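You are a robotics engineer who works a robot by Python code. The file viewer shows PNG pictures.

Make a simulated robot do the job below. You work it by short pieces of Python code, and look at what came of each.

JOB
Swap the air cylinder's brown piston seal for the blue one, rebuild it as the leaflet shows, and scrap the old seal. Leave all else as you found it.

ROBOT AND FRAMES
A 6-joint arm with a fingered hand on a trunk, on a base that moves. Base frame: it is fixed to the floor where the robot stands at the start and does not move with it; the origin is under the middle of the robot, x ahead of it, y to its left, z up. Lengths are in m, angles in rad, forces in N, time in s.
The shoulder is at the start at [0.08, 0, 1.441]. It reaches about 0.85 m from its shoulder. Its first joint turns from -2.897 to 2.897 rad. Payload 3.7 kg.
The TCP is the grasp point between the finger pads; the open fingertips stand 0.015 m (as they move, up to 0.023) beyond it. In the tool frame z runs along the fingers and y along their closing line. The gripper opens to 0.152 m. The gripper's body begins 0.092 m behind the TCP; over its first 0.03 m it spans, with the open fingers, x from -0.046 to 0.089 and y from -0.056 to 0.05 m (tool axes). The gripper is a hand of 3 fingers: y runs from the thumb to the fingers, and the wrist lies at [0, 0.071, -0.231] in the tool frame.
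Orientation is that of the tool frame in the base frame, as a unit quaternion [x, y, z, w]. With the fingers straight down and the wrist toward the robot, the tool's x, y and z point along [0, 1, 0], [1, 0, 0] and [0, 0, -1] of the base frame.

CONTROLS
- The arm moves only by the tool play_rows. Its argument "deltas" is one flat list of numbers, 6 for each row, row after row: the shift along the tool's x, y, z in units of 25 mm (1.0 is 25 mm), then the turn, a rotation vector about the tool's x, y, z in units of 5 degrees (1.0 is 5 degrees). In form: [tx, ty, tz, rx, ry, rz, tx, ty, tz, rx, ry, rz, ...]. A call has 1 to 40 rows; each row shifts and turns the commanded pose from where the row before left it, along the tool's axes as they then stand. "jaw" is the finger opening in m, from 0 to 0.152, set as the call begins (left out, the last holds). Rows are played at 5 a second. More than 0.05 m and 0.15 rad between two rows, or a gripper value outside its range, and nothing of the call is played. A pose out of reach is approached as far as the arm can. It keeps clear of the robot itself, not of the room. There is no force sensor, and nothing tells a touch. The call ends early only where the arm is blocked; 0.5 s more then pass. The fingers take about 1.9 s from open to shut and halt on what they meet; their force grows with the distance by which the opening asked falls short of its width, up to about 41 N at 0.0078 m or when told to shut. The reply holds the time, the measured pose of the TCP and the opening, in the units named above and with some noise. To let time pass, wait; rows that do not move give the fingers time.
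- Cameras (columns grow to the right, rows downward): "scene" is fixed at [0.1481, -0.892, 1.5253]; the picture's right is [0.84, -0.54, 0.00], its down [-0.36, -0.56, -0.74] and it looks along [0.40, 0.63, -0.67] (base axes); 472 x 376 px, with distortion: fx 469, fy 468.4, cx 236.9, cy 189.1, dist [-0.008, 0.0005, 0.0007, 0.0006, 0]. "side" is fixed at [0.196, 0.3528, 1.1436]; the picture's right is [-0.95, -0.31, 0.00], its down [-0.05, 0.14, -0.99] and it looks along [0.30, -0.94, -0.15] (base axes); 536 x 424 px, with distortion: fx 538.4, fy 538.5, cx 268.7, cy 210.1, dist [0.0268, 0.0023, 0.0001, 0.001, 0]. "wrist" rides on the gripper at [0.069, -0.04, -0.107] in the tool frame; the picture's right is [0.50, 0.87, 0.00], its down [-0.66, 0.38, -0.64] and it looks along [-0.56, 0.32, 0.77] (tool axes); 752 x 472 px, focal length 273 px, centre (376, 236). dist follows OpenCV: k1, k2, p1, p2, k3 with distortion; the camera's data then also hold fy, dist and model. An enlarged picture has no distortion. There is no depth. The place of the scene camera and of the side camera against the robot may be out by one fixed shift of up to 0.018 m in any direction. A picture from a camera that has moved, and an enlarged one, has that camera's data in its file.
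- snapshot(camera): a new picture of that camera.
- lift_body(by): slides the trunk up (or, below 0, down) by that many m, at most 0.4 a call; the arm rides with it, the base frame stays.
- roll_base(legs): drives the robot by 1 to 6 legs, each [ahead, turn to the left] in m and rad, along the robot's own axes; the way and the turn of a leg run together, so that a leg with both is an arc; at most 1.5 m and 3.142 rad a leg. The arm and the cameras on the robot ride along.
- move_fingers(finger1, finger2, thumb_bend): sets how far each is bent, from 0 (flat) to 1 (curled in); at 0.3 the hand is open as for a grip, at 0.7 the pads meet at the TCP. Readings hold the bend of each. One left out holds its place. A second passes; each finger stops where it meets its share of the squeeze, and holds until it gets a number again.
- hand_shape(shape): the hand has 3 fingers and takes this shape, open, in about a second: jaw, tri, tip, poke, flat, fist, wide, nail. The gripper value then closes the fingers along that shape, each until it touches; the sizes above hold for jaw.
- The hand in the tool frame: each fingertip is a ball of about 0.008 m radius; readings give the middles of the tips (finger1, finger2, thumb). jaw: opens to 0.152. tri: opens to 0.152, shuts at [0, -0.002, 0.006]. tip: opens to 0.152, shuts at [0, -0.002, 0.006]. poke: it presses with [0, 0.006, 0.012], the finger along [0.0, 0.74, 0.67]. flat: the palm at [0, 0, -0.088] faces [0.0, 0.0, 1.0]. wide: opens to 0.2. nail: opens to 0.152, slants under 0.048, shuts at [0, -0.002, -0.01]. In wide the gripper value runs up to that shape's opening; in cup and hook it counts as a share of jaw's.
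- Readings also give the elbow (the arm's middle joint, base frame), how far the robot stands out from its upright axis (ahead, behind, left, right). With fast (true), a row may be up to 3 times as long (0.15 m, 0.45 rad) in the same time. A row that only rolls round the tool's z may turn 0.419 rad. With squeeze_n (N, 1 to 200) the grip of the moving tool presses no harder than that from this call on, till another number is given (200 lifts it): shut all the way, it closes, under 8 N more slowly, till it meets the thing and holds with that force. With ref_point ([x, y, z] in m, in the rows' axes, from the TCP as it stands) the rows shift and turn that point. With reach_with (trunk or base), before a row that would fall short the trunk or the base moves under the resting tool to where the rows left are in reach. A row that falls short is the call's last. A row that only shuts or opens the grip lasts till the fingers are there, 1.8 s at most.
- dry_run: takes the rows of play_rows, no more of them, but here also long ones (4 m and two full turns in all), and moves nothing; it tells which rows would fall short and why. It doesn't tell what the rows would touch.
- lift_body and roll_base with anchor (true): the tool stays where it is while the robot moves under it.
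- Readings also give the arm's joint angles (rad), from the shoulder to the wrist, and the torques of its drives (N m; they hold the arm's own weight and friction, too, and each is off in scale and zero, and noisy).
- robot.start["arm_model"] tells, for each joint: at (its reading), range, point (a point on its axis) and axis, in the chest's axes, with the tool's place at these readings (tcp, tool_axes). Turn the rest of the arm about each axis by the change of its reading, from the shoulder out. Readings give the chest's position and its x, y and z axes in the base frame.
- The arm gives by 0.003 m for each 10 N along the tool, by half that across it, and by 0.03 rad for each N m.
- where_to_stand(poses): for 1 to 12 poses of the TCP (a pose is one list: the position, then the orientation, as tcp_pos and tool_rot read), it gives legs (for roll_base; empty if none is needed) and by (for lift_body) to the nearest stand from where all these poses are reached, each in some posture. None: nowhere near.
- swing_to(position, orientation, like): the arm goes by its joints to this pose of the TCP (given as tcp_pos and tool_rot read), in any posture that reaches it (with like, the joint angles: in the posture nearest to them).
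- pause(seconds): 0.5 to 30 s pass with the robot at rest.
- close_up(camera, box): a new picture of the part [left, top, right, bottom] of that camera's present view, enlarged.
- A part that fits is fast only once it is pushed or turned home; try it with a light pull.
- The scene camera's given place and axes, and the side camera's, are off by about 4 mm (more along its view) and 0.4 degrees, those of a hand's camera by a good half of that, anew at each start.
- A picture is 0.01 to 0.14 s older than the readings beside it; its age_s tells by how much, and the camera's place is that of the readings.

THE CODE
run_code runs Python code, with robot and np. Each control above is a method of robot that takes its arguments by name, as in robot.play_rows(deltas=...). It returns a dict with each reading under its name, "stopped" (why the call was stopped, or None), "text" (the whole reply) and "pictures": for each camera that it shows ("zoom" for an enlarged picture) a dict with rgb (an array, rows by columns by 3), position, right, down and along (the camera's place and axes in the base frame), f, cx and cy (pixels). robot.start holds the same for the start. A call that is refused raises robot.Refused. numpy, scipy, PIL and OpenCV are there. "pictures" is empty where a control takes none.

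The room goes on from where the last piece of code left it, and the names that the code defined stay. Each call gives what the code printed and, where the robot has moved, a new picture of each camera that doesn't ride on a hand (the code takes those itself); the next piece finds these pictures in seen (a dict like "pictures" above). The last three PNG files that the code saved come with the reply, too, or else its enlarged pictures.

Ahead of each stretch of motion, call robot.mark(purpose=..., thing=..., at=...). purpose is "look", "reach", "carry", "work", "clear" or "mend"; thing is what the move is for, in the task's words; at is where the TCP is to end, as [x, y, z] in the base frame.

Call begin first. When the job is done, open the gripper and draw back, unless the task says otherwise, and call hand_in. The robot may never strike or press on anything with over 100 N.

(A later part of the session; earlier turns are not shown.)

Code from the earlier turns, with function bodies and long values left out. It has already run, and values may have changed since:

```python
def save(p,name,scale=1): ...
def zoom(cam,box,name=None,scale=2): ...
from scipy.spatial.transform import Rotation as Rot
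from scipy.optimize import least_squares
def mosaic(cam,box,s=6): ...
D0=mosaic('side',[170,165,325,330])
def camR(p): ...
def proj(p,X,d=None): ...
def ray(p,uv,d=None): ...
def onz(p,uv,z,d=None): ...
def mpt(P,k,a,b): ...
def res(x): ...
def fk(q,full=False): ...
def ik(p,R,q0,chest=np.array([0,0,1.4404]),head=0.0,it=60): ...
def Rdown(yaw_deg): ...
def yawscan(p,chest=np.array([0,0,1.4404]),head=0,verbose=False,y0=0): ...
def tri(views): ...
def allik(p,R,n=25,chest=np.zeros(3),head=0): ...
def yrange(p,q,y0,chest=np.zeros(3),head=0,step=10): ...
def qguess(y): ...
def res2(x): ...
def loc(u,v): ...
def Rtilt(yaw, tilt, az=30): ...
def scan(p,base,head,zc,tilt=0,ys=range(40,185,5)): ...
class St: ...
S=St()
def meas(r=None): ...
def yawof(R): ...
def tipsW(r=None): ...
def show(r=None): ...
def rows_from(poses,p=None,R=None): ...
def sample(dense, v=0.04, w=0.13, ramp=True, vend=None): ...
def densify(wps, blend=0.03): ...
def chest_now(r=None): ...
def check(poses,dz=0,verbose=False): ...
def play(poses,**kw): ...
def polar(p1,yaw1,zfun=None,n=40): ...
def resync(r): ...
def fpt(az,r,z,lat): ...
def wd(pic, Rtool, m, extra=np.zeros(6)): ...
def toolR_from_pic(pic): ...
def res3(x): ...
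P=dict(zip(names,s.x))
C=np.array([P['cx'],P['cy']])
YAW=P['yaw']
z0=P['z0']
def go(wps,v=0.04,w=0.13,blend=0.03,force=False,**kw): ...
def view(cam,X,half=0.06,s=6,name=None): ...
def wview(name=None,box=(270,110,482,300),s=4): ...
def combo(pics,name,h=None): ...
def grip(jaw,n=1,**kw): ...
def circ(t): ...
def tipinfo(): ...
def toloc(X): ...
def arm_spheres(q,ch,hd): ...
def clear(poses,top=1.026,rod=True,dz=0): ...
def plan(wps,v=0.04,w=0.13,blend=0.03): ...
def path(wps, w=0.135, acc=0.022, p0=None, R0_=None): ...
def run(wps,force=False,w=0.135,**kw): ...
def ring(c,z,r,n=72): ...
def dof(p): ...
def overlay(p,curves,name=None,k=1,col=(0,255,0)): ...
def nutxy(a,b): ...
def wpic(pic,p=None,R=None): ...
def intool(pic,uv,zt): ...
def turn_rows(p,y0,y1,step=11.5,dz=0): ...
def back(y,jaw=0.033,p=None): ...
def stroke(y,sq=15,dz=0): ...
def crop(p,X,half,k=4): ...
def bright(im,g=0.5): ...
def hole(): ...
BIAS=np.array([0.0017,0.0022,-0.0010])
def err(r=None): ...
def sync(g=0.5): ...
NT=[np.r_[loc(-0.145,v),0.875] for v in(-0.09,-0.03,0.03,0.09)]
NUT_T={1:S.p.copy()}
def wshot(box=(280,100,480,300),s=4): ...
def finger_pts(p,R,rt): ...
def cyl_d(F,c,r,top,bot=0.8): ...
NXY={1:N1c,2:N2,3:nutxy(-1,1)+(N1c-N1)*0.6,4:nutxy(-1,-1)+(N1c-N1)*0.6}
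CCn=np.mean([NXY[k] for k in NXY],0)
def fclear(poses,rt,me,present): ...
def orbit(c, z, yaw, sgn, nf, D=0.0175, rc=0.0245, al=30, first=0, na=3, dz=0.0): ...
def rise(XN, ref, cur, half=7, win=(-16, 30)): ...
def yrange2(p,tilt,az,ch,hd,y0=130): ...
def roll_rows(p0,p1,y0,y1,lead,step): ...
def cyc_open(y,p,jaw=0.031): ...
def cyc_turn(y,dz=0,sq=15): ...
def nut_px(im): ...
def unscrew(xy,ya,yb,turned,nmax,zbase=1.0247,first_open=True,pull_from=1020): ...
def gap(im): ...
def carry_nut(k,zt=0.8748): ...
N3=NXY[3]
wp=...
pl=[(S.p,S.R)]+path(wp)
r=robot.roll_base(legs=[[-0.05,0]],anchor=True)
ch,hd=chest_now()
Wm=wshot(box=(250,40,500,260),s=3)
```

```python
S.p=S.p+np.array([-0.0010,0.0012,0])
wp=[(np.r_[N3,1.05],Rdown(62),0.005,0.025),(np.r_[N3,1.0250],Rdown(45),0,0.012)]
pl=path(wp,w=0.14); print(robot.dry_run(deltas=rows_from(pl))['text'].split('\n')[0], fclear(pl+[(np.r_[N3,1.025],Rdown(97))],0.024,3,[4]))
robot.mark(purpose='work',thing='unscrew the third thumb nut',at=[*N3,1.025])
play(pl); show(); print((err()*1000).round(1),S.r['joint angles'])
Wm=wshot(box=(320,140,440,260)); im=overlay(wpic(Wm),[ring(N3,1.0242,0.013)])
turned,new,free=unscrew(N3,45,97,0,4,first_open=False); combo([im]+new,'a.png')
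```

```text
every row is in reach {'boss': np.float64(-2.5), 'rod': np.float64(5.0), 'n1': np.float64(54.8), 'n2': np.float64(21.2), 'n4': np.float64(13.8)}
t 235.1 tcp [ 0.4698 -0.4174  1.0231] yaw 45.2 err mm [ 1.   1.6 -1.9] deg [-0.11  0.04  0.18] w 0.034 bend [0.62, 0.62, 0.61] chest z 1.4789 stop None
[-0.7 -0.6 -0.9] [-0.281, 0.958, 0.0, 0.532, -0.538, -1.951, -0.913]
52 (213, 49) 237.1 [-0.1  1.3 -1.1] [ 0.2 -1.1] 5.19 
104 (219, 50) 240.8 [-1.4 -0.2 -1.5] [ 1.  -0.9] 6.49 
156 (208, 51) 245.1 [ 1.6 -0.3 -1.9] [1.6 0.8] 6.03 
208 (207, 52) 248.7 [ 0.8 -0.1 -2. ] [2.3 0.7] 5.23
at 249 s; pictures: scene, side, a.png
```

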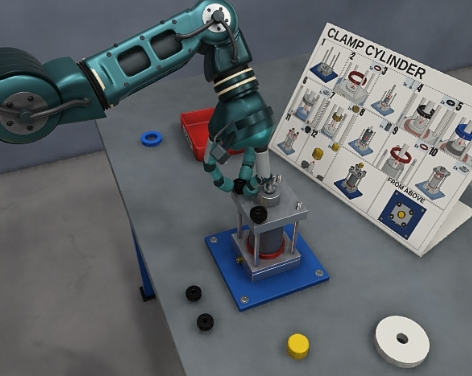

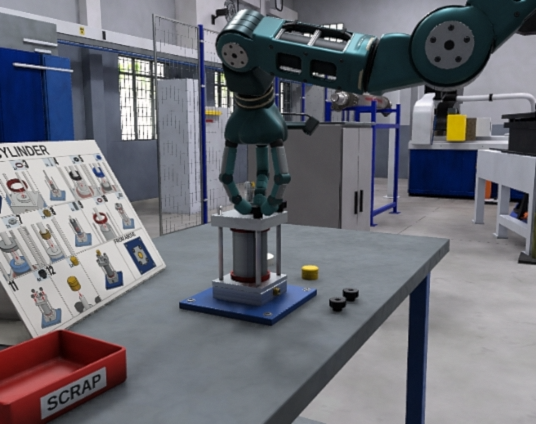

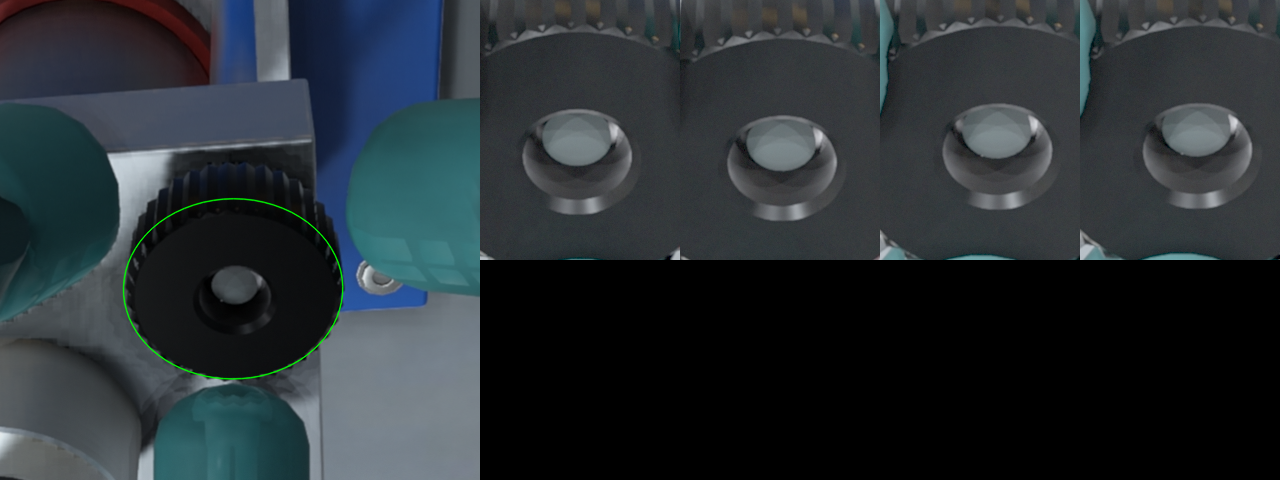

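```python
def unscrew(k,ya,yb,turned,until=1140,zbase=1.0247,first_open=True):
    new=[]; i=0
    while turned<until:
        z=zbase+turned/360*0.00125
        if first_open or i>0:
            cyc_open(ya,np.r_[NXY[k],z]); e=np.clip(err(),-0.002,0.002); S.p=S.p+np.array([0.1,0.1,0.25])*e
            if S.r['stopped']: break
        pull=turned+(yb-ya)>=until
        cyc_turn(yb,dz=0.0025 if pull else 0.0002); turned+=yb-ya; i+=1
        c,rr=circ(S.r['fingertips']); S.p[:2]-=0.3*(S.R@np.r_[np.clip(c,-0.002,0.002),0])[:2]
        if i%3==0 or pull:
            h=hole(); new.append(h); print(turned,gap(h),S.r['time_s'],(err()*1000).round(1),(c*1000).round(1),S.r['joint torques'][3],S.r['stopped'] or '')
        if S.r['stopped']: break
    XN=np.r_[NXY[k],1.016]; A=view('side',XN,0.025)
    combo(new[-4:]+[bright(crop(D0,XN,70,2)),bright(crop(A,XN,70,2))],'a.png')
    return turned
turned=unscrew(3,45,97,turned)
```

```text
364 (206, 57) 259.1 [-0.9  0.5 -0.9] [ 1.5 -0.2] 5.47 
520 (215, 59) 269.7 [ 0.2 -1.3 -0.2] [ 0.3 -0.2] 5.04 
676 (213, 64) 283.1 [ 0.3 -0.6 -1.2] [-0.2 -0.3] 5.99 
832 (213, 66) 294.2 [-0.8 -1.  -0.5] [0.4 0.2] 5.26 
988 (213, 74) 305.9 [-0.8 -0.4  1.9] [-0.6 -0.1] 4.82 
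1144 (207, 78) 316.8 [-2.7  1.2 -3. ] [ 0.7 -0.3] 6.61
at 317 s; pictures: scene, side, a.png
```

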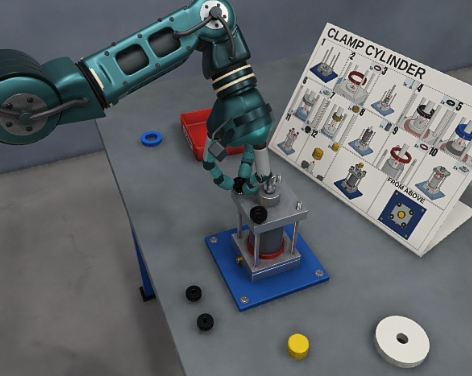

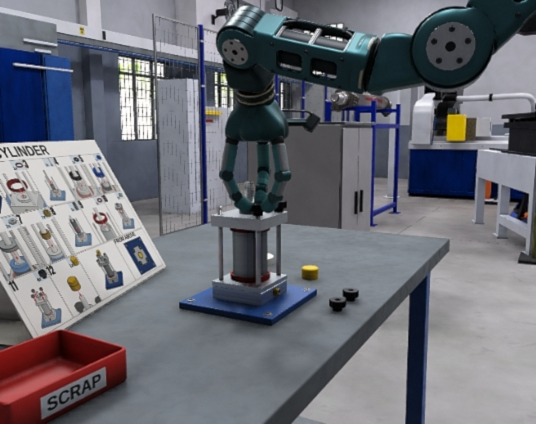

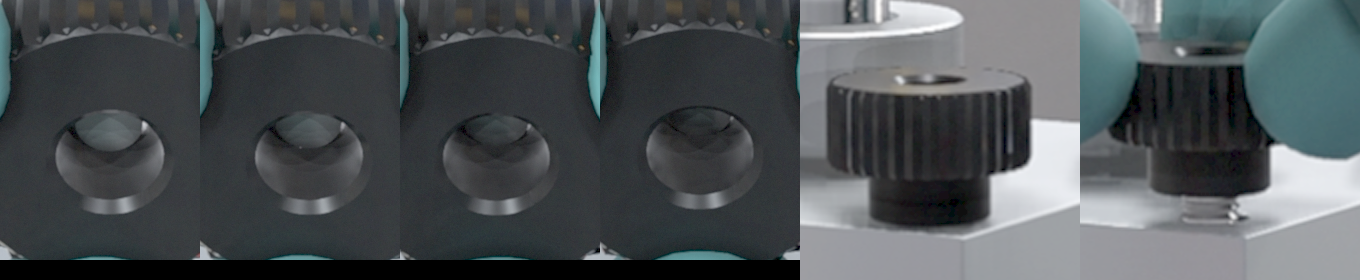

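```python
turned=unscrew(3,45,97,turned,until=turned+10)
```

```text
1196 (220, 99) 320.3 [-0.9 -0.4 -1. ] [0.2 1.2] 5.18
at 320 s; pictures: scene, side, a.png
```

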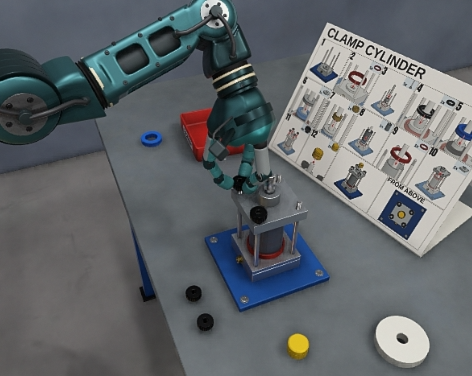

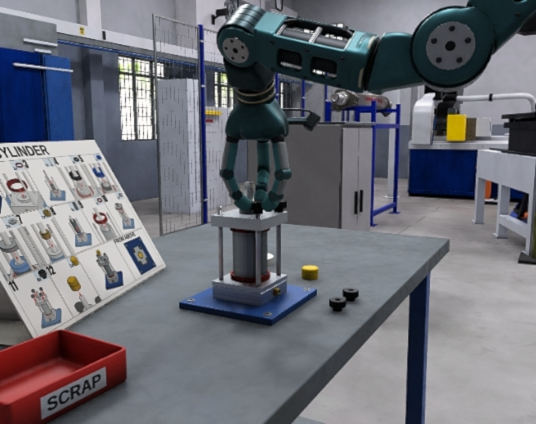

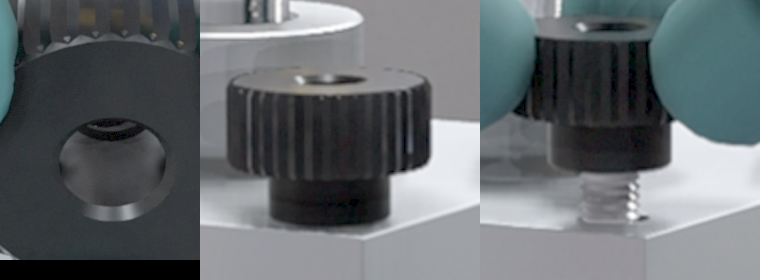

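```python
carry_nut(3,zt=0.8725); NUT_T[3]=S.p.copy()
N4=NXY[4]
wp=[(np.r_[S.p[:2],0.91],S.R,0.01,0.03),(np.r_[S.p[:2],1.085],Rdown(120),0.05,0.045),(np.r_[N4,1.085],Rdown(125),0.02,0.045),(np.r_[N4,1.025],Rdown(125),0,0.02)]
pl=path(wp)
for ys in([130,136,142,148,152,154,156,157,158,159,160,162],list(range(118,45,-8))+[42,39,36,33,30,27,24,21]):
    print(ys); print(len(pl),robot.dry_run(deltas=rows_from(pl+[(np.r_[N4,1.025],Rdown(y)) for y in ys]))['text'][:420])
for y in(118,121,124,64,67,70): print(y,fclear([(np.r_[N4,1.026],Rdown(y))],0.0225,4,[]))
```

```text
([], {'cyl': (0.043, 'hand', 9), 'table': (0.08, 'hand', 11), 'rod': (0.106, 'cam', 0), 'leaf': (0.328, 'hand', 0)})
t 323.2 tcp [ 0.362  -0.3983  0.8708] yaw 118.1 err mm [ 1.7  4.1 -1.7] deg [-0.22 -0.06  0.13] w 0.0196 bend [0.65, 0.65, 0.65] chest z 1.4782 stop None
[ 0.   1.9 -0.7]
tips r [18.1 17.6 16.1] z [5.9 5.7 6.1] centre(tool) [0.2 1.2] R 17.3 world(cmd) [ 0.3595 -0.4014  0.8666]
[130, 136, 142, 148, 152, 154, 156, 157, 158, 159, 160, 162]
11 every row is in reach
fingertips at the last pose, as now bent (base frame): [[0.444, -0.497, 1.018], [0.453, -0.467, 1.018], [0.473, -0.49, 1.018]]
[118, 110, 102, 94, 86, 78, 70, 62, 54, 46, 42, 39, 36, 33, 30, 27, 24, 21]
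11 would fall short: row 29 (row 29: the arm is stretched; short by 0.002 m and 0.052 rad; no clear posture reaches the last pose from here; it does with the tool turned by [-0.209, -0.471, 0.0] rad about the base axes; with reach_with the robot looks for a place from which the rows are in reach)
fingertips at the last pose, as now bent (base frame): [[0.46, -0.466, 1.018], [0.471, -0.496, 1.018], [0.441, -0.491, 1.018]
118 {'boss': np.float64(-3.4), 'rod': np.float64(1.9), 'n1': np.float64(42.3), 'n2': np.float64(53.8), 'n3': np.float64(27.2)}
121 {'boss': np.float64(-2.2), 'rod': np.float64(4.2), 'n1': np.float64(40.6), 'n2': np.float64(55.0), 'n3': np.float64(26.1)}
124 {'boss': np.float64(-0.7), 'rod': np.float64(6.5), 'n1': np.float64(38.9), 'n2': np.float64(56.3), 'n3': np.float64(25.1)}
64 {'boss': np.float64(-0.3), 'rod': np.float64(7.1), 'n1': np.float64(25.1), 'n2': np.float64(57.1), 'n3': np.float64(38.3)}
67 {'boss': np.float64(-1.8), 'rod': np.float64(4.9), 'n1': np.float64(26.1), 'n2': np.float64(55.8), 'n3': np.float64(40.0)}
70 {'boss': np.float64(-3.1), 'rod': np.float64(2.5), 'n1': np.float64(27.2), 'n2': np.float64(54.5), 'n3': np.float64(41.7)}
at 323 s; pictures: scene, side, a.png
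```

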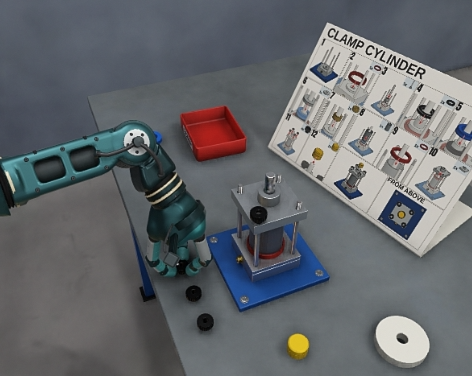

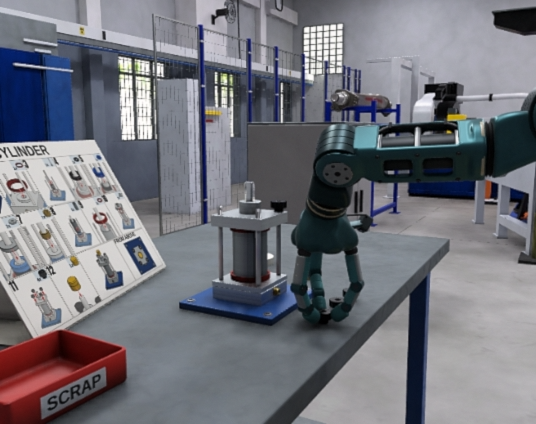

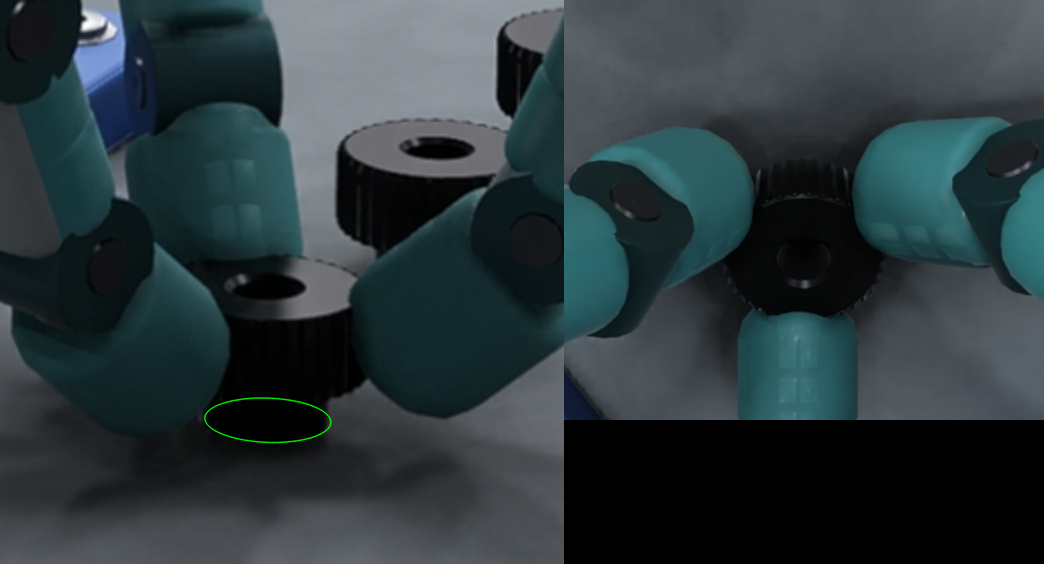

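```python
robot.mark(purpose='reach',thing='fourth thumb nut',at=[*N4,1.025])
wp=[(np.r_[S.p[:2],0.91],S.R,0.01,0.03),(np.r_[S.p[:2],1.085],Rdown(120),0.05,0.045),(np.r_[N4,1.085],Rdown(124),0.02,0.045),(np.r_[N4,1.045],Rdown(124),0,0.025)]
play([(S.p,S.R)]+path(wp),jaw=0.032); show(); print((err()*1000).round(1))
Wm=wshot(box=(280,100,480,260))
overlay(wpic(Wm),[ring(N4,1.0242,0.013)],'a.png')
q=np.array(S.r['joint angles'])
for y in(150,155,157,159): q,e=ik(np.r_[N4,1.025]+BIAS,Rdown(y),q,*chest_now()); print(y,q.round(3),e)
```

```text
t 326.6 tcp [ 0.4566 -0.4841  1.0432] yaw 124.1 err mm [ 0.3  3.1 -1.8] deg [0.08 0.14 0.08] w 0.0307 bend [0.61, 0.62, 0.62] chest z 1.4777 stop None
[-1.4  0.9 -0.8]
150 [-0.082  0.489  0.     1.45  -0.191 -1.267 -2.863] 9.920104670822245e-06
155 [-0.069  0.485  0.     1.458 -0.124 -1.255 -2.961] 1.4221781031982027e-06
157 [-0.064  0.484  0.     1.46  -0.097 -1.252 -3.   ] 4.107035352707182e-08
159 [-0.058  0.483  0.     1.461 -0.07  -1.25  -3.002] 0.011853148051447337
at 327 s; pictures: scene, side, a.png
```

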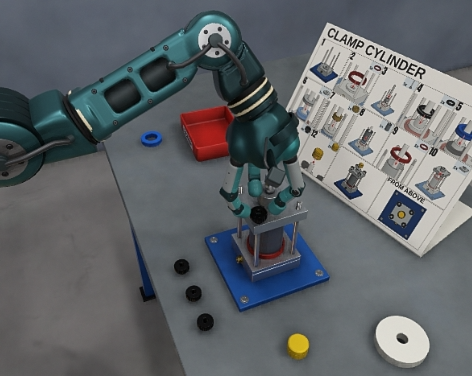

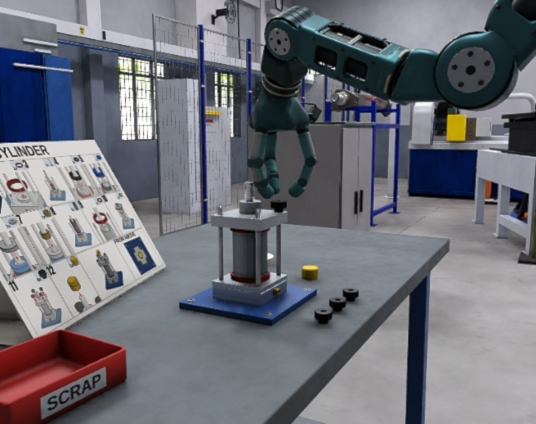

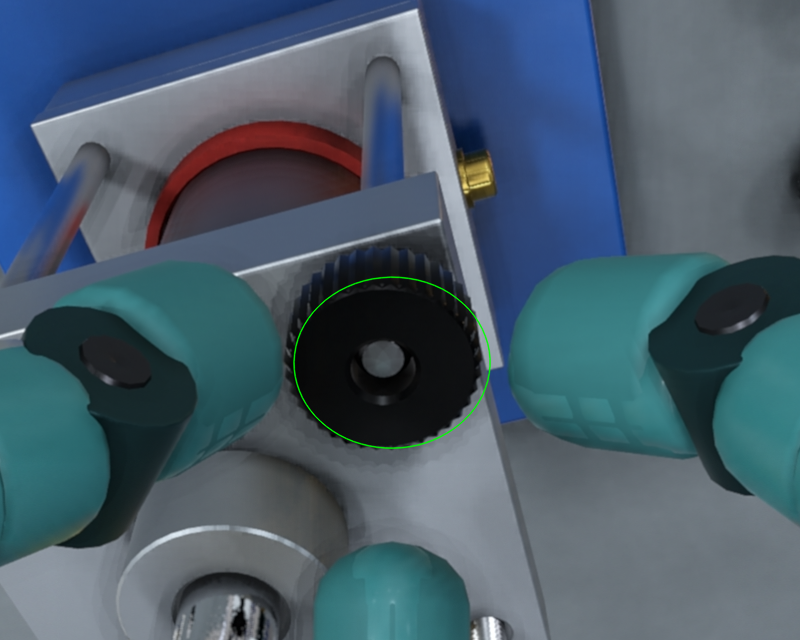

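```python
S.p=S.p+np.array([-0.0011,0.0006,-0.0006])
robot.mark(purpose='work',thing='unscrew the fourth thumb nut',at=[*N4,1.025])
run([(np.r_[N4,1.0255],Rdown(122),0,0.012)])
def cyc_open(y,p,jaw=0.030): return play(roll_rows(S.p.copy(),np.array(p),yawof(S.R),y,2,19),jaw=jaw)
turned=unscrew(4,122,156.5,0,until=1170,zbase=1.0255,first_open=False)
```

```text
t 327.5 tcp [ 0.4586 -0.4858  1.0245] yaw 122.3 err mm [ 2.3  1.4 -1. ] deg [0.08 0.14 0.27] w 0.0307 bend [0.61, 0.62, 0.62] chest z 1.4777 stop None
103.5 (194, 49) 335.3 [-0.5  1.5 -0.6] [1.6 0.3] 6.49 
207.0 (205, 52) 344.5 [-0.9  0.9 -0.2] [-0.   0.3] 6.52 
310.5 (194, 54) 353.9 [-0.4  0.5  0.5] [ 1.1 -0. ] 5.34 
414.0 (219, 57) 363.0 [ 0.1 -1.1  0.2] [-0.6  0.5] 5.52 
517.5 (200, 59) 372.4 [-1.5 -0.9 -0. ] [ 0.8 -0.2] 5.72 
621.0 (211, 61) 381.8 [-0.7  0.2 -0.9] [0.6 0.2] 5.69 
724.5 (210, 65) 390.8 [-0.9 -1.  -0. ] [ 0.2 -0.2] 5.69 
828.0 (206, 66) 399.8 [-0.5 -0.   0.1] [0.4 0.1] 6.43 
931.5 (207, 69) 411.4 [-0.  -0.4 -0.7] [ 1. -0.] 6.27 
1035.0 (203, 70) 421.3 [-1.  -0.6 -0. ] [0.2 0.9] 7.0 
1138.5 (216, 73) 432.3 [-0.4 -0.3 -0.7] [-0.8  0. ] 6.77 
1173.0 (219, 46) 435.5 [-0.9 -0.9  1.4] [-0.5  0.5] 5.99
at 435 s; pictures: scene, side, a.png
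```

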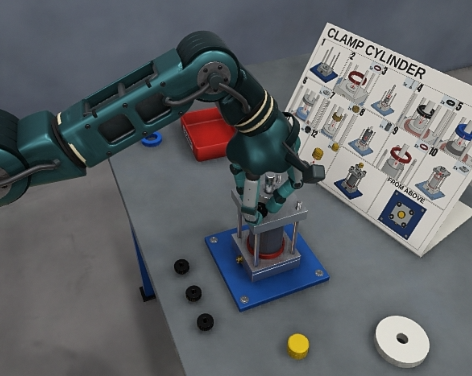

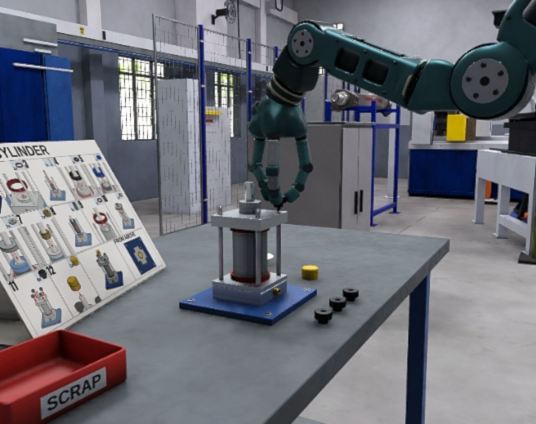

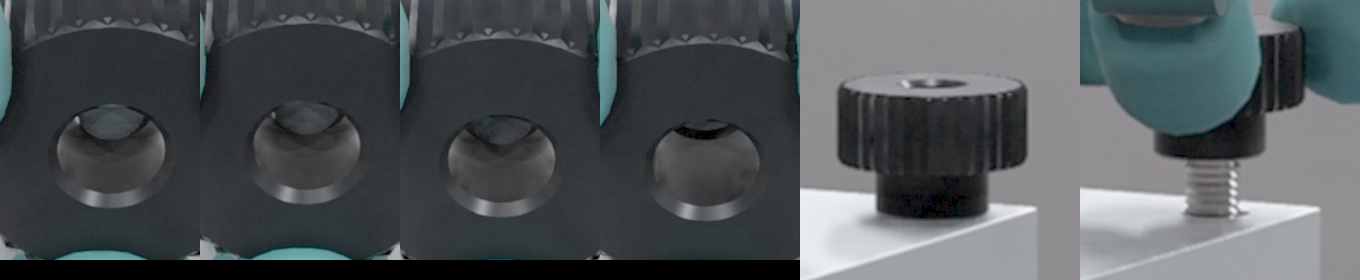

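```python
carry_nut(4,zt=0.8732); NUT_T[4]=S.p.copy()
def fclear2(poses,rt,top=1.0185):
    return [round(float(min(cyl_d(finger_pts(p,R,rt),NXY[k],0.004,top) for p,R in poses))*1000,1) for k in(1,2,3,4)]
for y in(109.7,139.7):
    print(y,[fclear2([(np.r_[CCn,z],Rdown(y))],0.031) for z in(1.021,1.023)])
```

```text
([], {'cyl': (0.052, 'hand', 13), 'table': (0.08, 'hand', 13), 'rod': (0.122, 'cam', 0), 'leaf': (0.316, 'hand', 13)})
t 438.8 tcp [ 0.3713 -0.3418  0.8741] yaw 118.5 err mm [0.2 1.5 0.9] deg [ 0.03 -0.11  0.49] w 0.02 bend [0.65, 0.65, 0.65] chest z 1.4783 stop None
[-1.5 -0.7  1.9]
tips r [18.5 18.2 17.8] z [6.5 6.9 5.5] centre(tool) [0.1 0.4] R 18.2 world(cmd) [ 0.3708 -0.3431  0.8669]
109.7 [[1.3, 1.1, 21.4, 20.9], [2.3, 2.0, 21.4, 20.9]]
139.7 [[1.8, 21.0, 21.1, 1.1], [2.7, 21.0, 21.2, 2.0]]
at 439 s; pictures: scene, side, a.png
```

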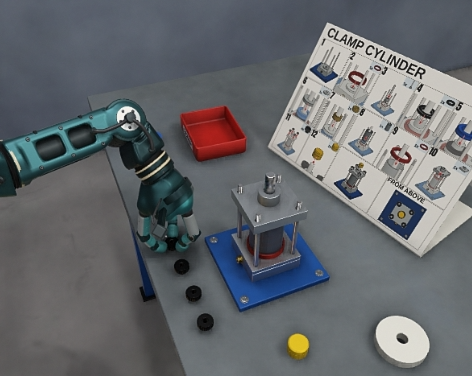

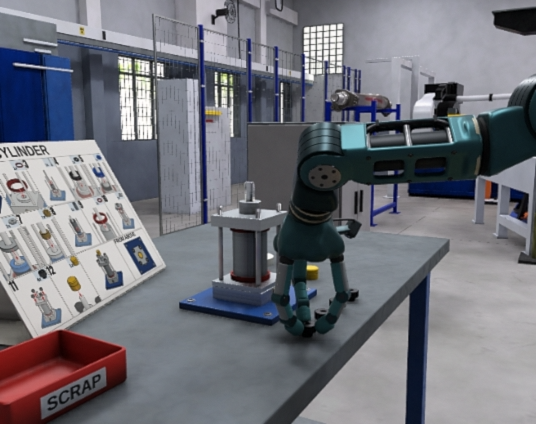

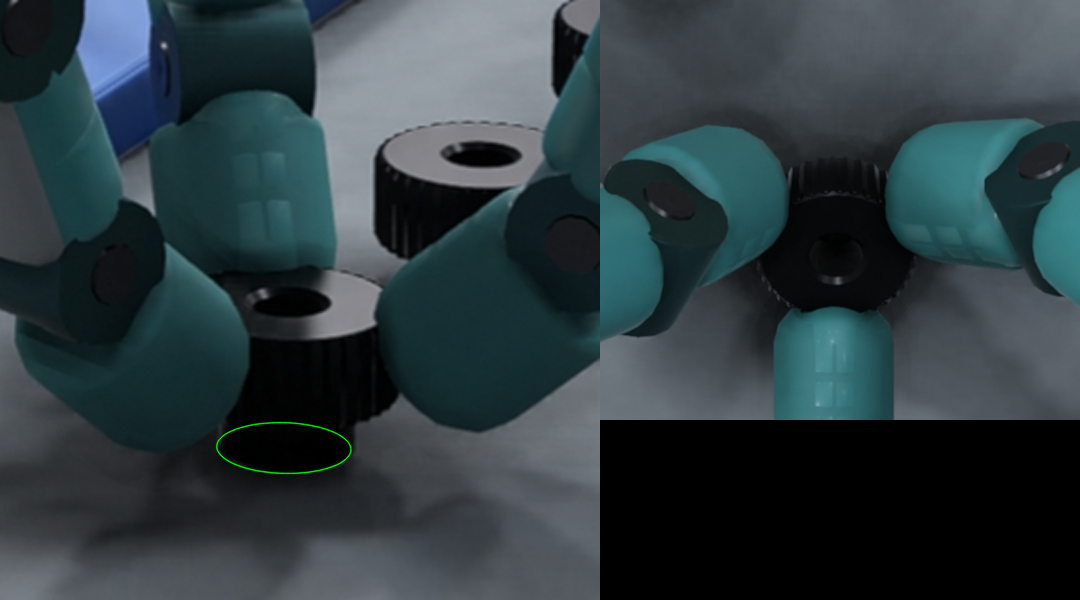

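```python
robot.mark(purpose='reach',thing='top plate of the cylinder',at=[*CCn,1.022])
YP=139.7
wp=[(np.r_[S.p[:2],0.91],S.R,0.01,0.03),(np.r_[S.p[:2],1.095],Rdown(130),0.05,0.045),(np.r_[CCn,1.095],Rdown(YP),0.015,0.045),(np.r_[CCn,1.045],Rdown(YP),0,0.025)]
pl=[(S.p,S.R)]+path(wp); print(clear(pl))
play(pl,jaw=0.044); show(); print((err()*1000).round(1))
Wm=wshot(box=(220,60,540,330),s=3)
overlay(wpic(Wm),[ring(NXY[k],1.0185,0.003) for k in NXY]+[ring(CCn,1.0245,0.0178),ring(CCn,1.057,0.0062)],'a.png')
```

```text
([], {'cyl': (0.052, 'hand', 1), 'table': (0.08, 'hand', 0), 'rod': (0.101, 'cam', 12), 'leaf': (0.311, 'hand', 12)})
t 442.9 tcp [ 0.4996 -0.457   1.0438] yaw 140.0 err mm [ 3.   2.5 -1.2] deg [ 0.26 -0.01  0.25] w 0.0434 bend [0.58, 0.58, 0.59] chest z 1.4784 stop None
[ 1.3  0.3 -0.2]
at 443 s; pictures: scene, side, a.png
```

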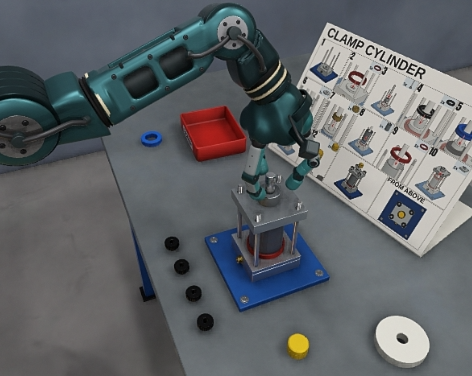

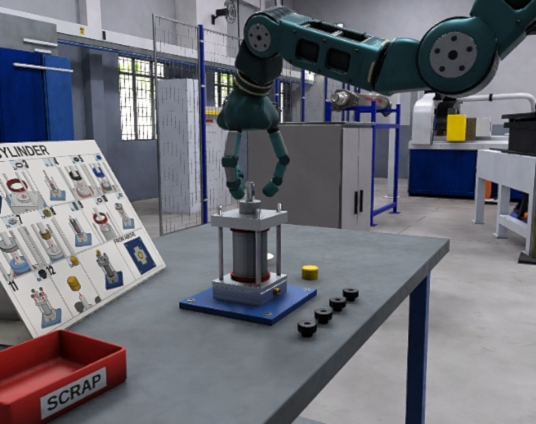

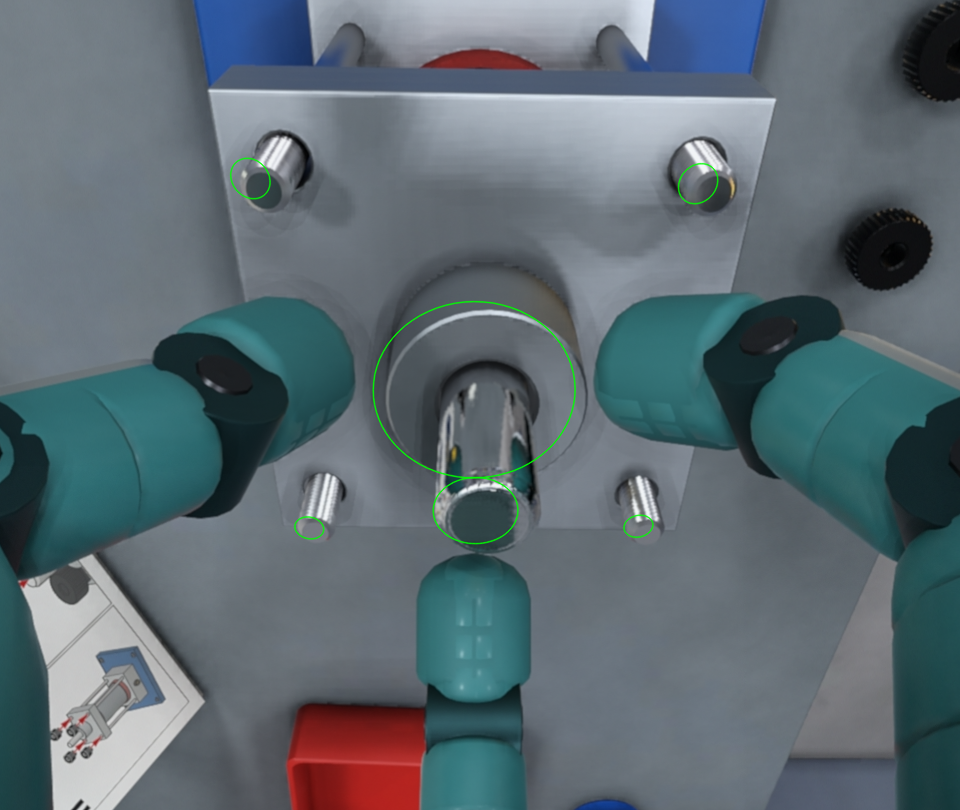

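```python
def L3(u,v,z):
    c,s=np.cos(YAW),np.sin(YAW); return np.array([CCn[0]+u*c-v*s,CCn[1]+u*s+v*c,z])
def pnp(pic,pts,rot=True):
    p0,R0_=pic['pose']
    def f(x):
        w=wpic(pic,p0+x[:3],Rot.from_rotvec(x[3:]).as_matrix()@R0_)
        return np.r_[np.concatenate([proj(w,X)[0]-uv for X,uv in pts]),x[3:]/(0.004 if rot else 1e-5)]
    s=least_squares(f,np.zeros(6),x_scale=1e-3); print('hand offset mm',(s.x[:3]*1000).round(1),'deg',np.degrees(s.x[3:]).round(2),'res',s.fun[:-3].round(0)); return s.x
hn=P['hn']; ht=P['ht']; ZPT=z0+P['ztt']; print(CCn,ZPT)
x=pnp(Wm,[(L3(hn,-hn,1.0185),(259,187)),(L3(-hn,-hn,1.0185),(707,189)),(L3(hn,hn,1.0185),(314,531)),(L3(-hn,hn,1.0185),(645,531)),
 (L3(ht,-ht,ZPT),(209,89)),(L3(-ht,-ht,ZPT),(776,98)),(L3(-ht,ht,ZPT),(676,527)),(L3(ht,ht,ZPT),(283,524))])
A=view('side',np.r_[C,1.02],0.07); B=view('scene',np.r_[C,1.02],0.07)
cv_=[ring(C+NXY[k]-CCn,1.0185,0.003) for k in NXY]+[ring(C,1.0245,0.0178),ring(C,1.057,0.0062)]
combo([overlay(A,cv_),overlay(B,cv_)],'a.png')
```

```text
[ 0.49664 -0.45953] 1.005799360491266
hand offset mm [ 1.3 -1.3  0.1] deg [ 0.08 -0.56  0.34] res [ 6. -0.  2.  2.  2. -5. -1. -1. -6.  1. -3. -3. -0.  4. -1.  3.]
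at 443 s; pictures: a.png
```

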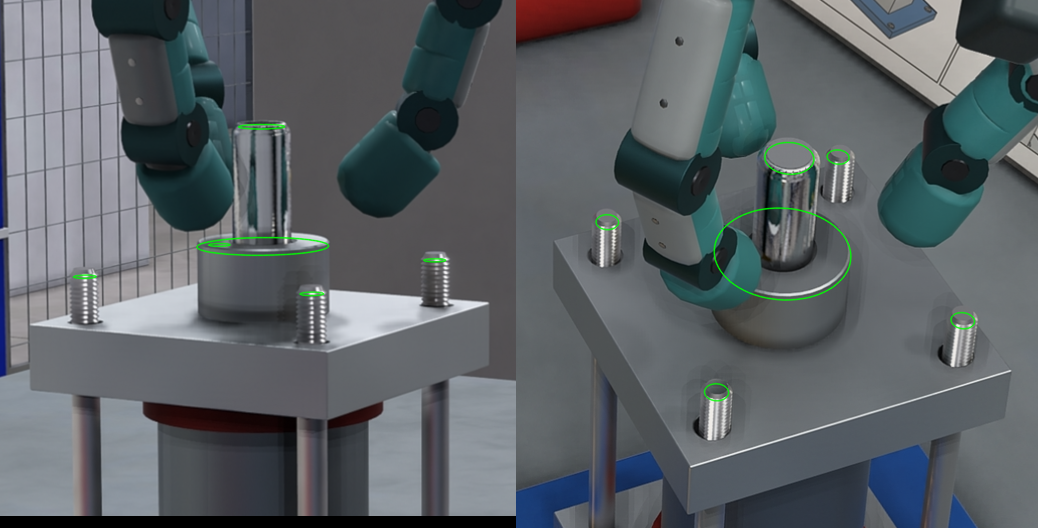

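```python
ZTR=1.0203; ZROD=1.058
CCn=CCn+[0,0.0008]
for k in NXY: NXY[k]=NXY[k]+[0,0.0008]
S.p=S.p+np.array([0.0016,-0.0004,0])
run([(np.r_[CCn,1.04],Rdown(YP),0.002,0.012),(np.r_[CCn,1.0222],Rdown(YP),0,0.012)])
robot.mark(purpose='carry',thing='top plate of the cylinder',at=[*loc(-0.085,0.19),0.89])
grip(0.0,squeeze_n=25); tipinfo(); print(S.r['joint torques'])
WP0=wshot(box=(220,60,540,330),s=3); save(WP0,'a.png')
```

```text
t 443.9 tcp [ 0.4965 -0.456   1.0219] yaw 140.0 err mm [-0.1  2.7 -0.3] deg [ 0.2  -0.16  0.25] w 0.0434 bend [0.58, 0.58, 0.59] chest z 1.4784 stop None
t 445.0 tcp [ 0.4952 -0.4565  1.0202] yaw 140.0 err mm [-1.4  2.2 -2. ] deg [ 0.15 -0.06  0.25] w 0.0325 bend [0.63, 0.63, 0.6] chest z 1.4784 stop None
tips r [21.7 22.1 25.9] z [6.4 6.1 5.6] centre(tool) [-0.3 -2.6] R 23.3 world(cmd) [ 0.4988 -0.4602  1.0162]
[0.45, 15.22, -0.08, 5.8, -0.17, 0.76, 0.17]
at 445 s; pictures: scene, side, a.png
```

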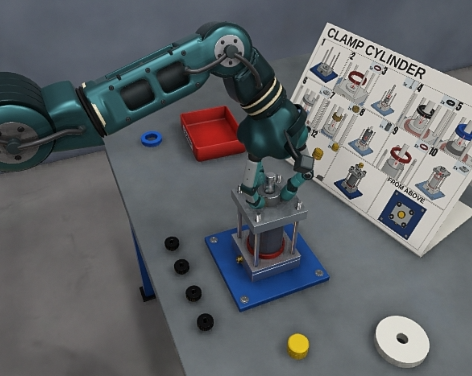

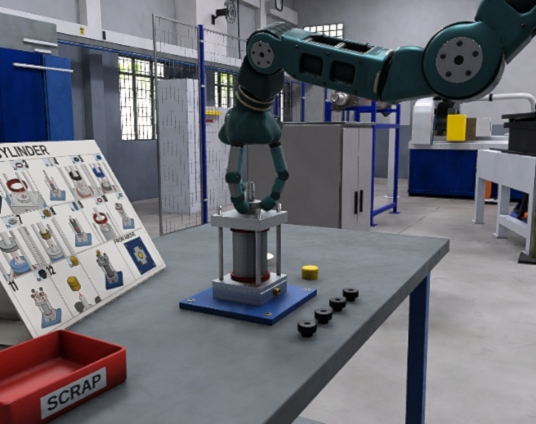

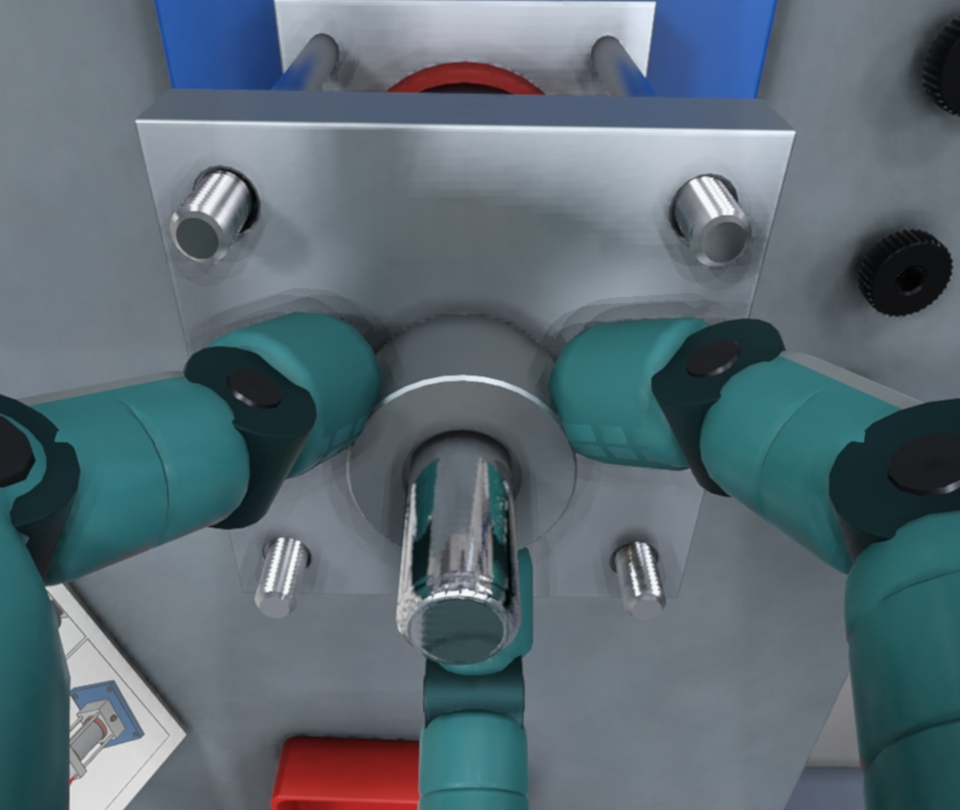

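```python
p=S.p.copy()
run([(p+[0.0006,-0.0003,0.04],S.R,0.002,0.008),(p+[0.0006,-0.0003,0.09],S.R,0,0.016)]); tipinfo(); print((err()*1000).round(1),S.r['joint torques'])
A=view('side',np.r_[C,1.04],0.085); B=view('scene',np.r_[C,1.04],0.085); combo([A,B],'a.png')
WP1=wshot(box=(220,60,540,330),s=3)
```

```text
t 447.3 tcp [ 0.4973 -0.4561  1.1129] yaw 140.0 err mm [0.1 2.9 0.7] deg [ 0.26 -0.01  0.25] w 0.0329 bend [0.63, 0.63, 0.6] chest z 1.4767 stop None
tips r [21.1 22.2 24.5] z [5.7 5.1 4.6] centre(tool) [-0.6 -1.9] R 22.6 world(cmd) [ 0.4991 -0.4598  1.1071]
[-1.6  0.7  1.7] [0.41, 18.65, 0.07, 6.29, -0.39, 1.0, 0.13]
at 447 s; pictures: scene, side, a.png
```

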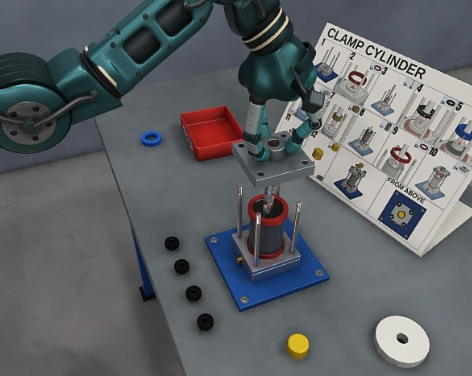

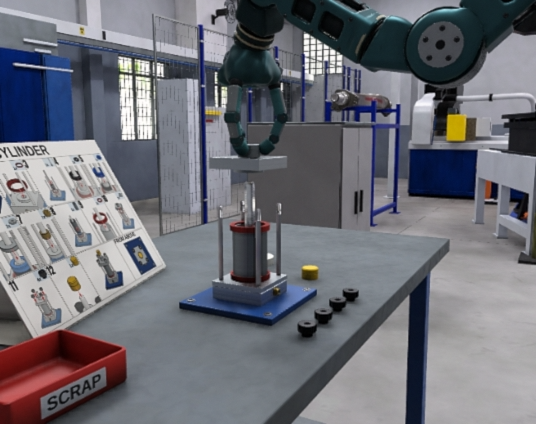

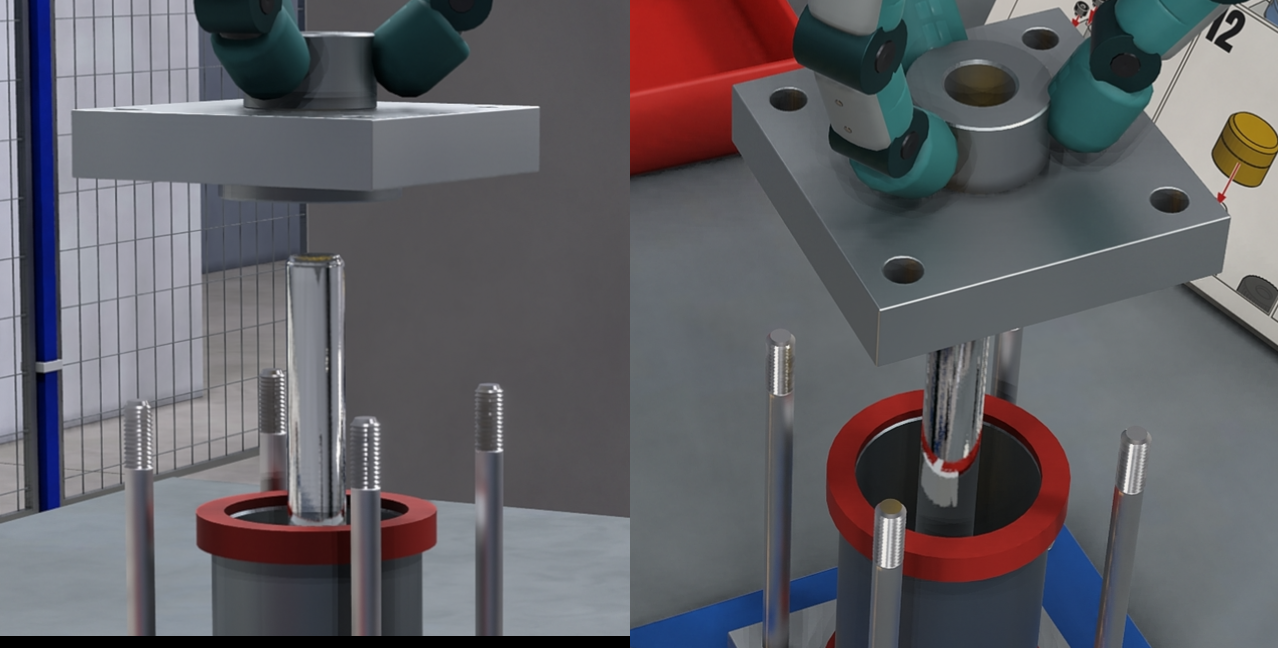

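```python
PLT=np.r_[loc(-0.085,0.195),0.8955]
wp=[(np.r_[PLT[:2],1.118],Rdown(YP),0.06,0.04),(PLT+[0,0,0.012],Rdown(YP),0,0.04),(PLT,Rdown(YP),0,0.005)]
print(clear(path(wp),top=1.021)); run(wp); tipinfo(); print((err()*1000).round(1),S.r['joint torques'])
A=view('side',PLT-[0,0,0.02],0.07); B=view('scene',PLT-[0,0,0.02],0.07); combo([overlay(A,[ring(PLT[:2]+[0.004,0.001],0.8558,0.0237)]),B],'a.png')
```

```text
([], {'cyl': (0.047, 'cam', 11), 'table': (0.103, 'hand', 13), 'rod': (0.106, 'cam', 13), 'leaf': (0.249, 'hand', 13)})
t 450.7 tcp [ 0.4484 -0.2483  0.8952] yaw 140.0 err mm [-0.6  2.6 -0.3] deg [0.1  0.05 0.25] w 0.0329 bend [0.63, 0.63, 0.6] chest z 1.4767 stop None
tips r [21.1 22.2 24.5] z [5.7 5.1 4.6] centre(tool) [-0.6 -1.9] R 22.6 world(cmd) [ 0.4508 -0.2516  0.8904]
[-2.3  0.4  0.7] [0.39, 15.69, -0.05, 6.68, -0.71, 0.35, 0.1]
at 451 s; pictures: scene, side, a.png
```

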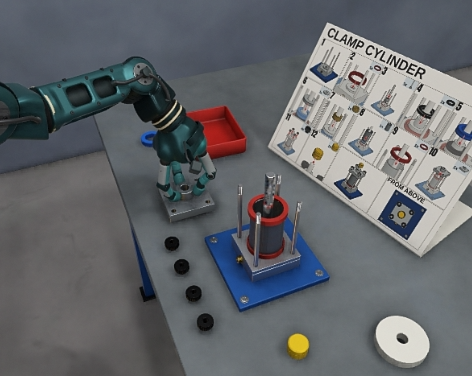

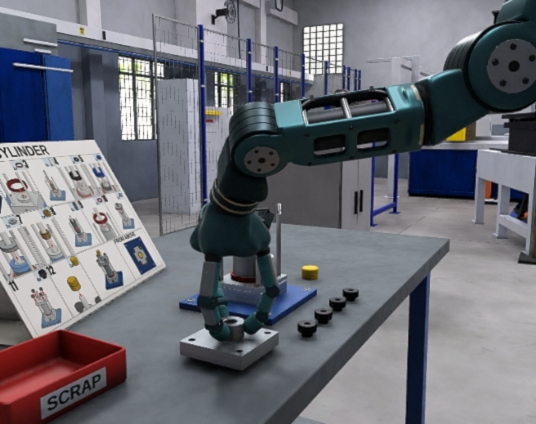

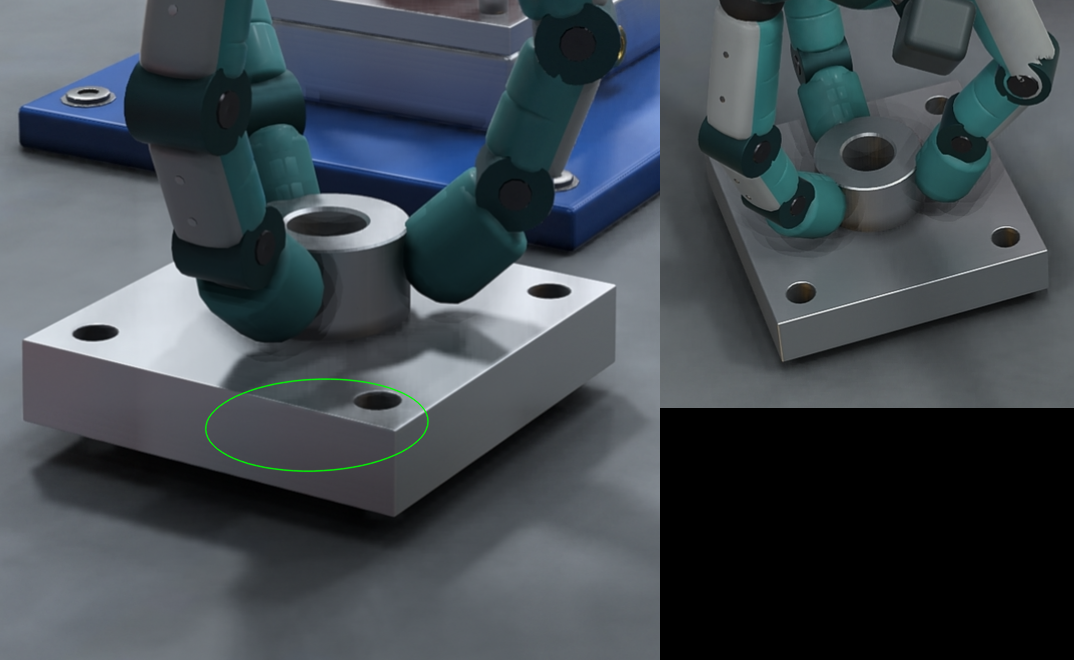

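```python
def fit_plate(obs,x0):
    def f(x):
        r=[]
        for pic,a,b,uv in obs:
            c,s_=np.cos(x[3]),np.sin(x[3]); X=np.array([x[0]+ht*(a*c-b*s_),x[1]+ht*(a*s_+b*c),x[2]]); r+=list(proj(pic,X,dof(pic))[0]-uv)
        return r
    s_=least_squares(f,x0,x_scale=1e-3); print(s_.x.round(4),'yaw',np.degrees(s_.x[3]).round(2),np.round(s_.fun,1)); return s_.x
xp=fit_plate([(A,1,1,(23,341)),(A,-1,1,(395,431)),(A,-1,-1,(616,285)),(B,-1,-1,(119,323)),(B,1,-1,(386,251))],[0.45,-0.25,0.878,YAW]); print(np.degrees(YAW),z0)
```

```text
[ 0.4508 -0.252   0.8803 -0.2087] yaw -11.96 [ 1.2  2.6 -1.7  1.8  1.7 -4.1 -0.9 -1.2  2.3 -0.1]
-10.373264765635513 0.8569037886077822
at 451 s; pictures: none, as the robot has not moved
```

```python
run([(S.p-[0,0,0.002],S.R,0,0.004)]); PLT_TCP=S.p.copy()
S.p=S.p+np.array([-0.0014,0.0003,0.0005])
ev=np.array([-np.sin(YAW),np.cos(YAW)]); eu=np.array([np.cos(YAW),np.sin(YAW)])
for off in(0,0.002,0.004,0.006):
    print(off,[fclear2([(np.r_[CCn+off*ev,0.9915],Rdown(YP))],rt,top=ZTR) for rt in(0.0375,0.044)])
```

```text
t 451.4 tcp [ 0.4482 -0.2469  0.894 ] yaw 139.9 err mm [-0.8  4.   0.5] deg [ 0.15 -0.06  0.2 ] w 0.0326 bend [0.64, 0.63, 0.6] chest z 1.4781 stop None
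0 [[-0.3, 21.2, 21.4, -1.0], [-0.4, 22.4, 22.7, -1.0]]
0.002 [[1.4, 21.4, 21.7, 0.7], [1.4, 23.1, 23.4, 0.7]]
0.004 [[3.1, 21.8, 22.1, 2.4], [3.1, 23.8, 24.1, 2.4]]
0.006 [[4.7, 22.3, 22.6, 4.1], [4.8, 24.6, 24.9, 4.1]]
at 451 s; pictures: scene, side
```

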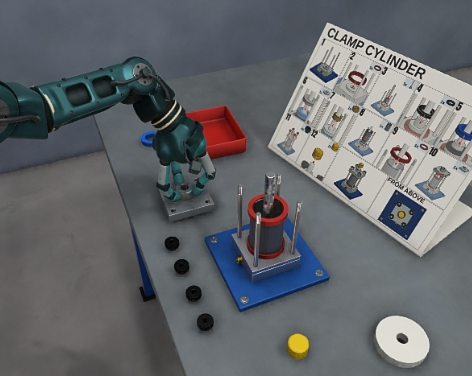

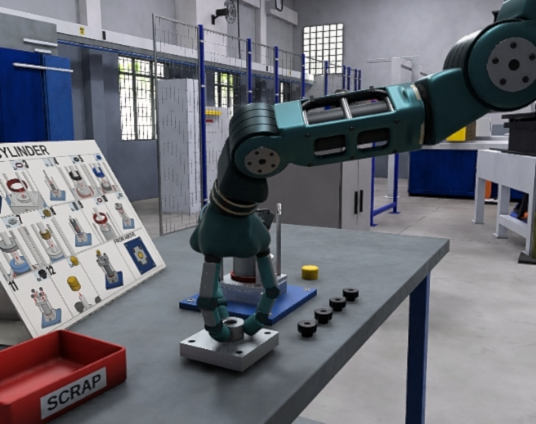

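```python
G=CCn+0.0035*ev
robot.mark(purpose='reach',thing='upper red gasket',at=[*G,0.9915])
wp=[(np.r_[S.p[:2],0.93],S.R,0.01,0.03),(np.r_[S.p[:2],1.10],Rdown(YP),0.05,0.045),(np.r_[G,1.10],Rdown(YP),0.02,0.04),(np.r_[G,1.040],Rdown(YP),0,0.015)]
pl=[(S.p,S.R)]+path(wp); print(clear(pl,top=1.021))
play(pl,jaw=0.073); show(); print((err()*1000).round(1))
def tierings(z=None): return [ring(NXY[k],z or ZTR,0.0026) for k in NXY]
Wm=wshot(box=(200,40,560,340),s=3)
overlay(wpic(Wm),tierings()+[ring(CCn,0.9885,0.0323),ring(CCn,ZROD,0.0062)],'a.png')
```

```text
([], {'cyl': (0.048, 'cam', 0), 'table': (0.101, 'hand', 0), 'rod': (0.095, 'cam', 14), 'leaf': (0.249, 'hand', 0)})
t 455.9 tcp [ 0.4981 -0.4514  1.0396] yaw 140.1 err mm [ 0.8  3.9 -0.4] deg [0.21 0.1  0.35] w 0.0728 bend [0.51, 0.51, 0.51] chest z 1.4781 stop None
[-0.9  1.7  0.6]
at 456 s; pictures: scene, side, a.png
```

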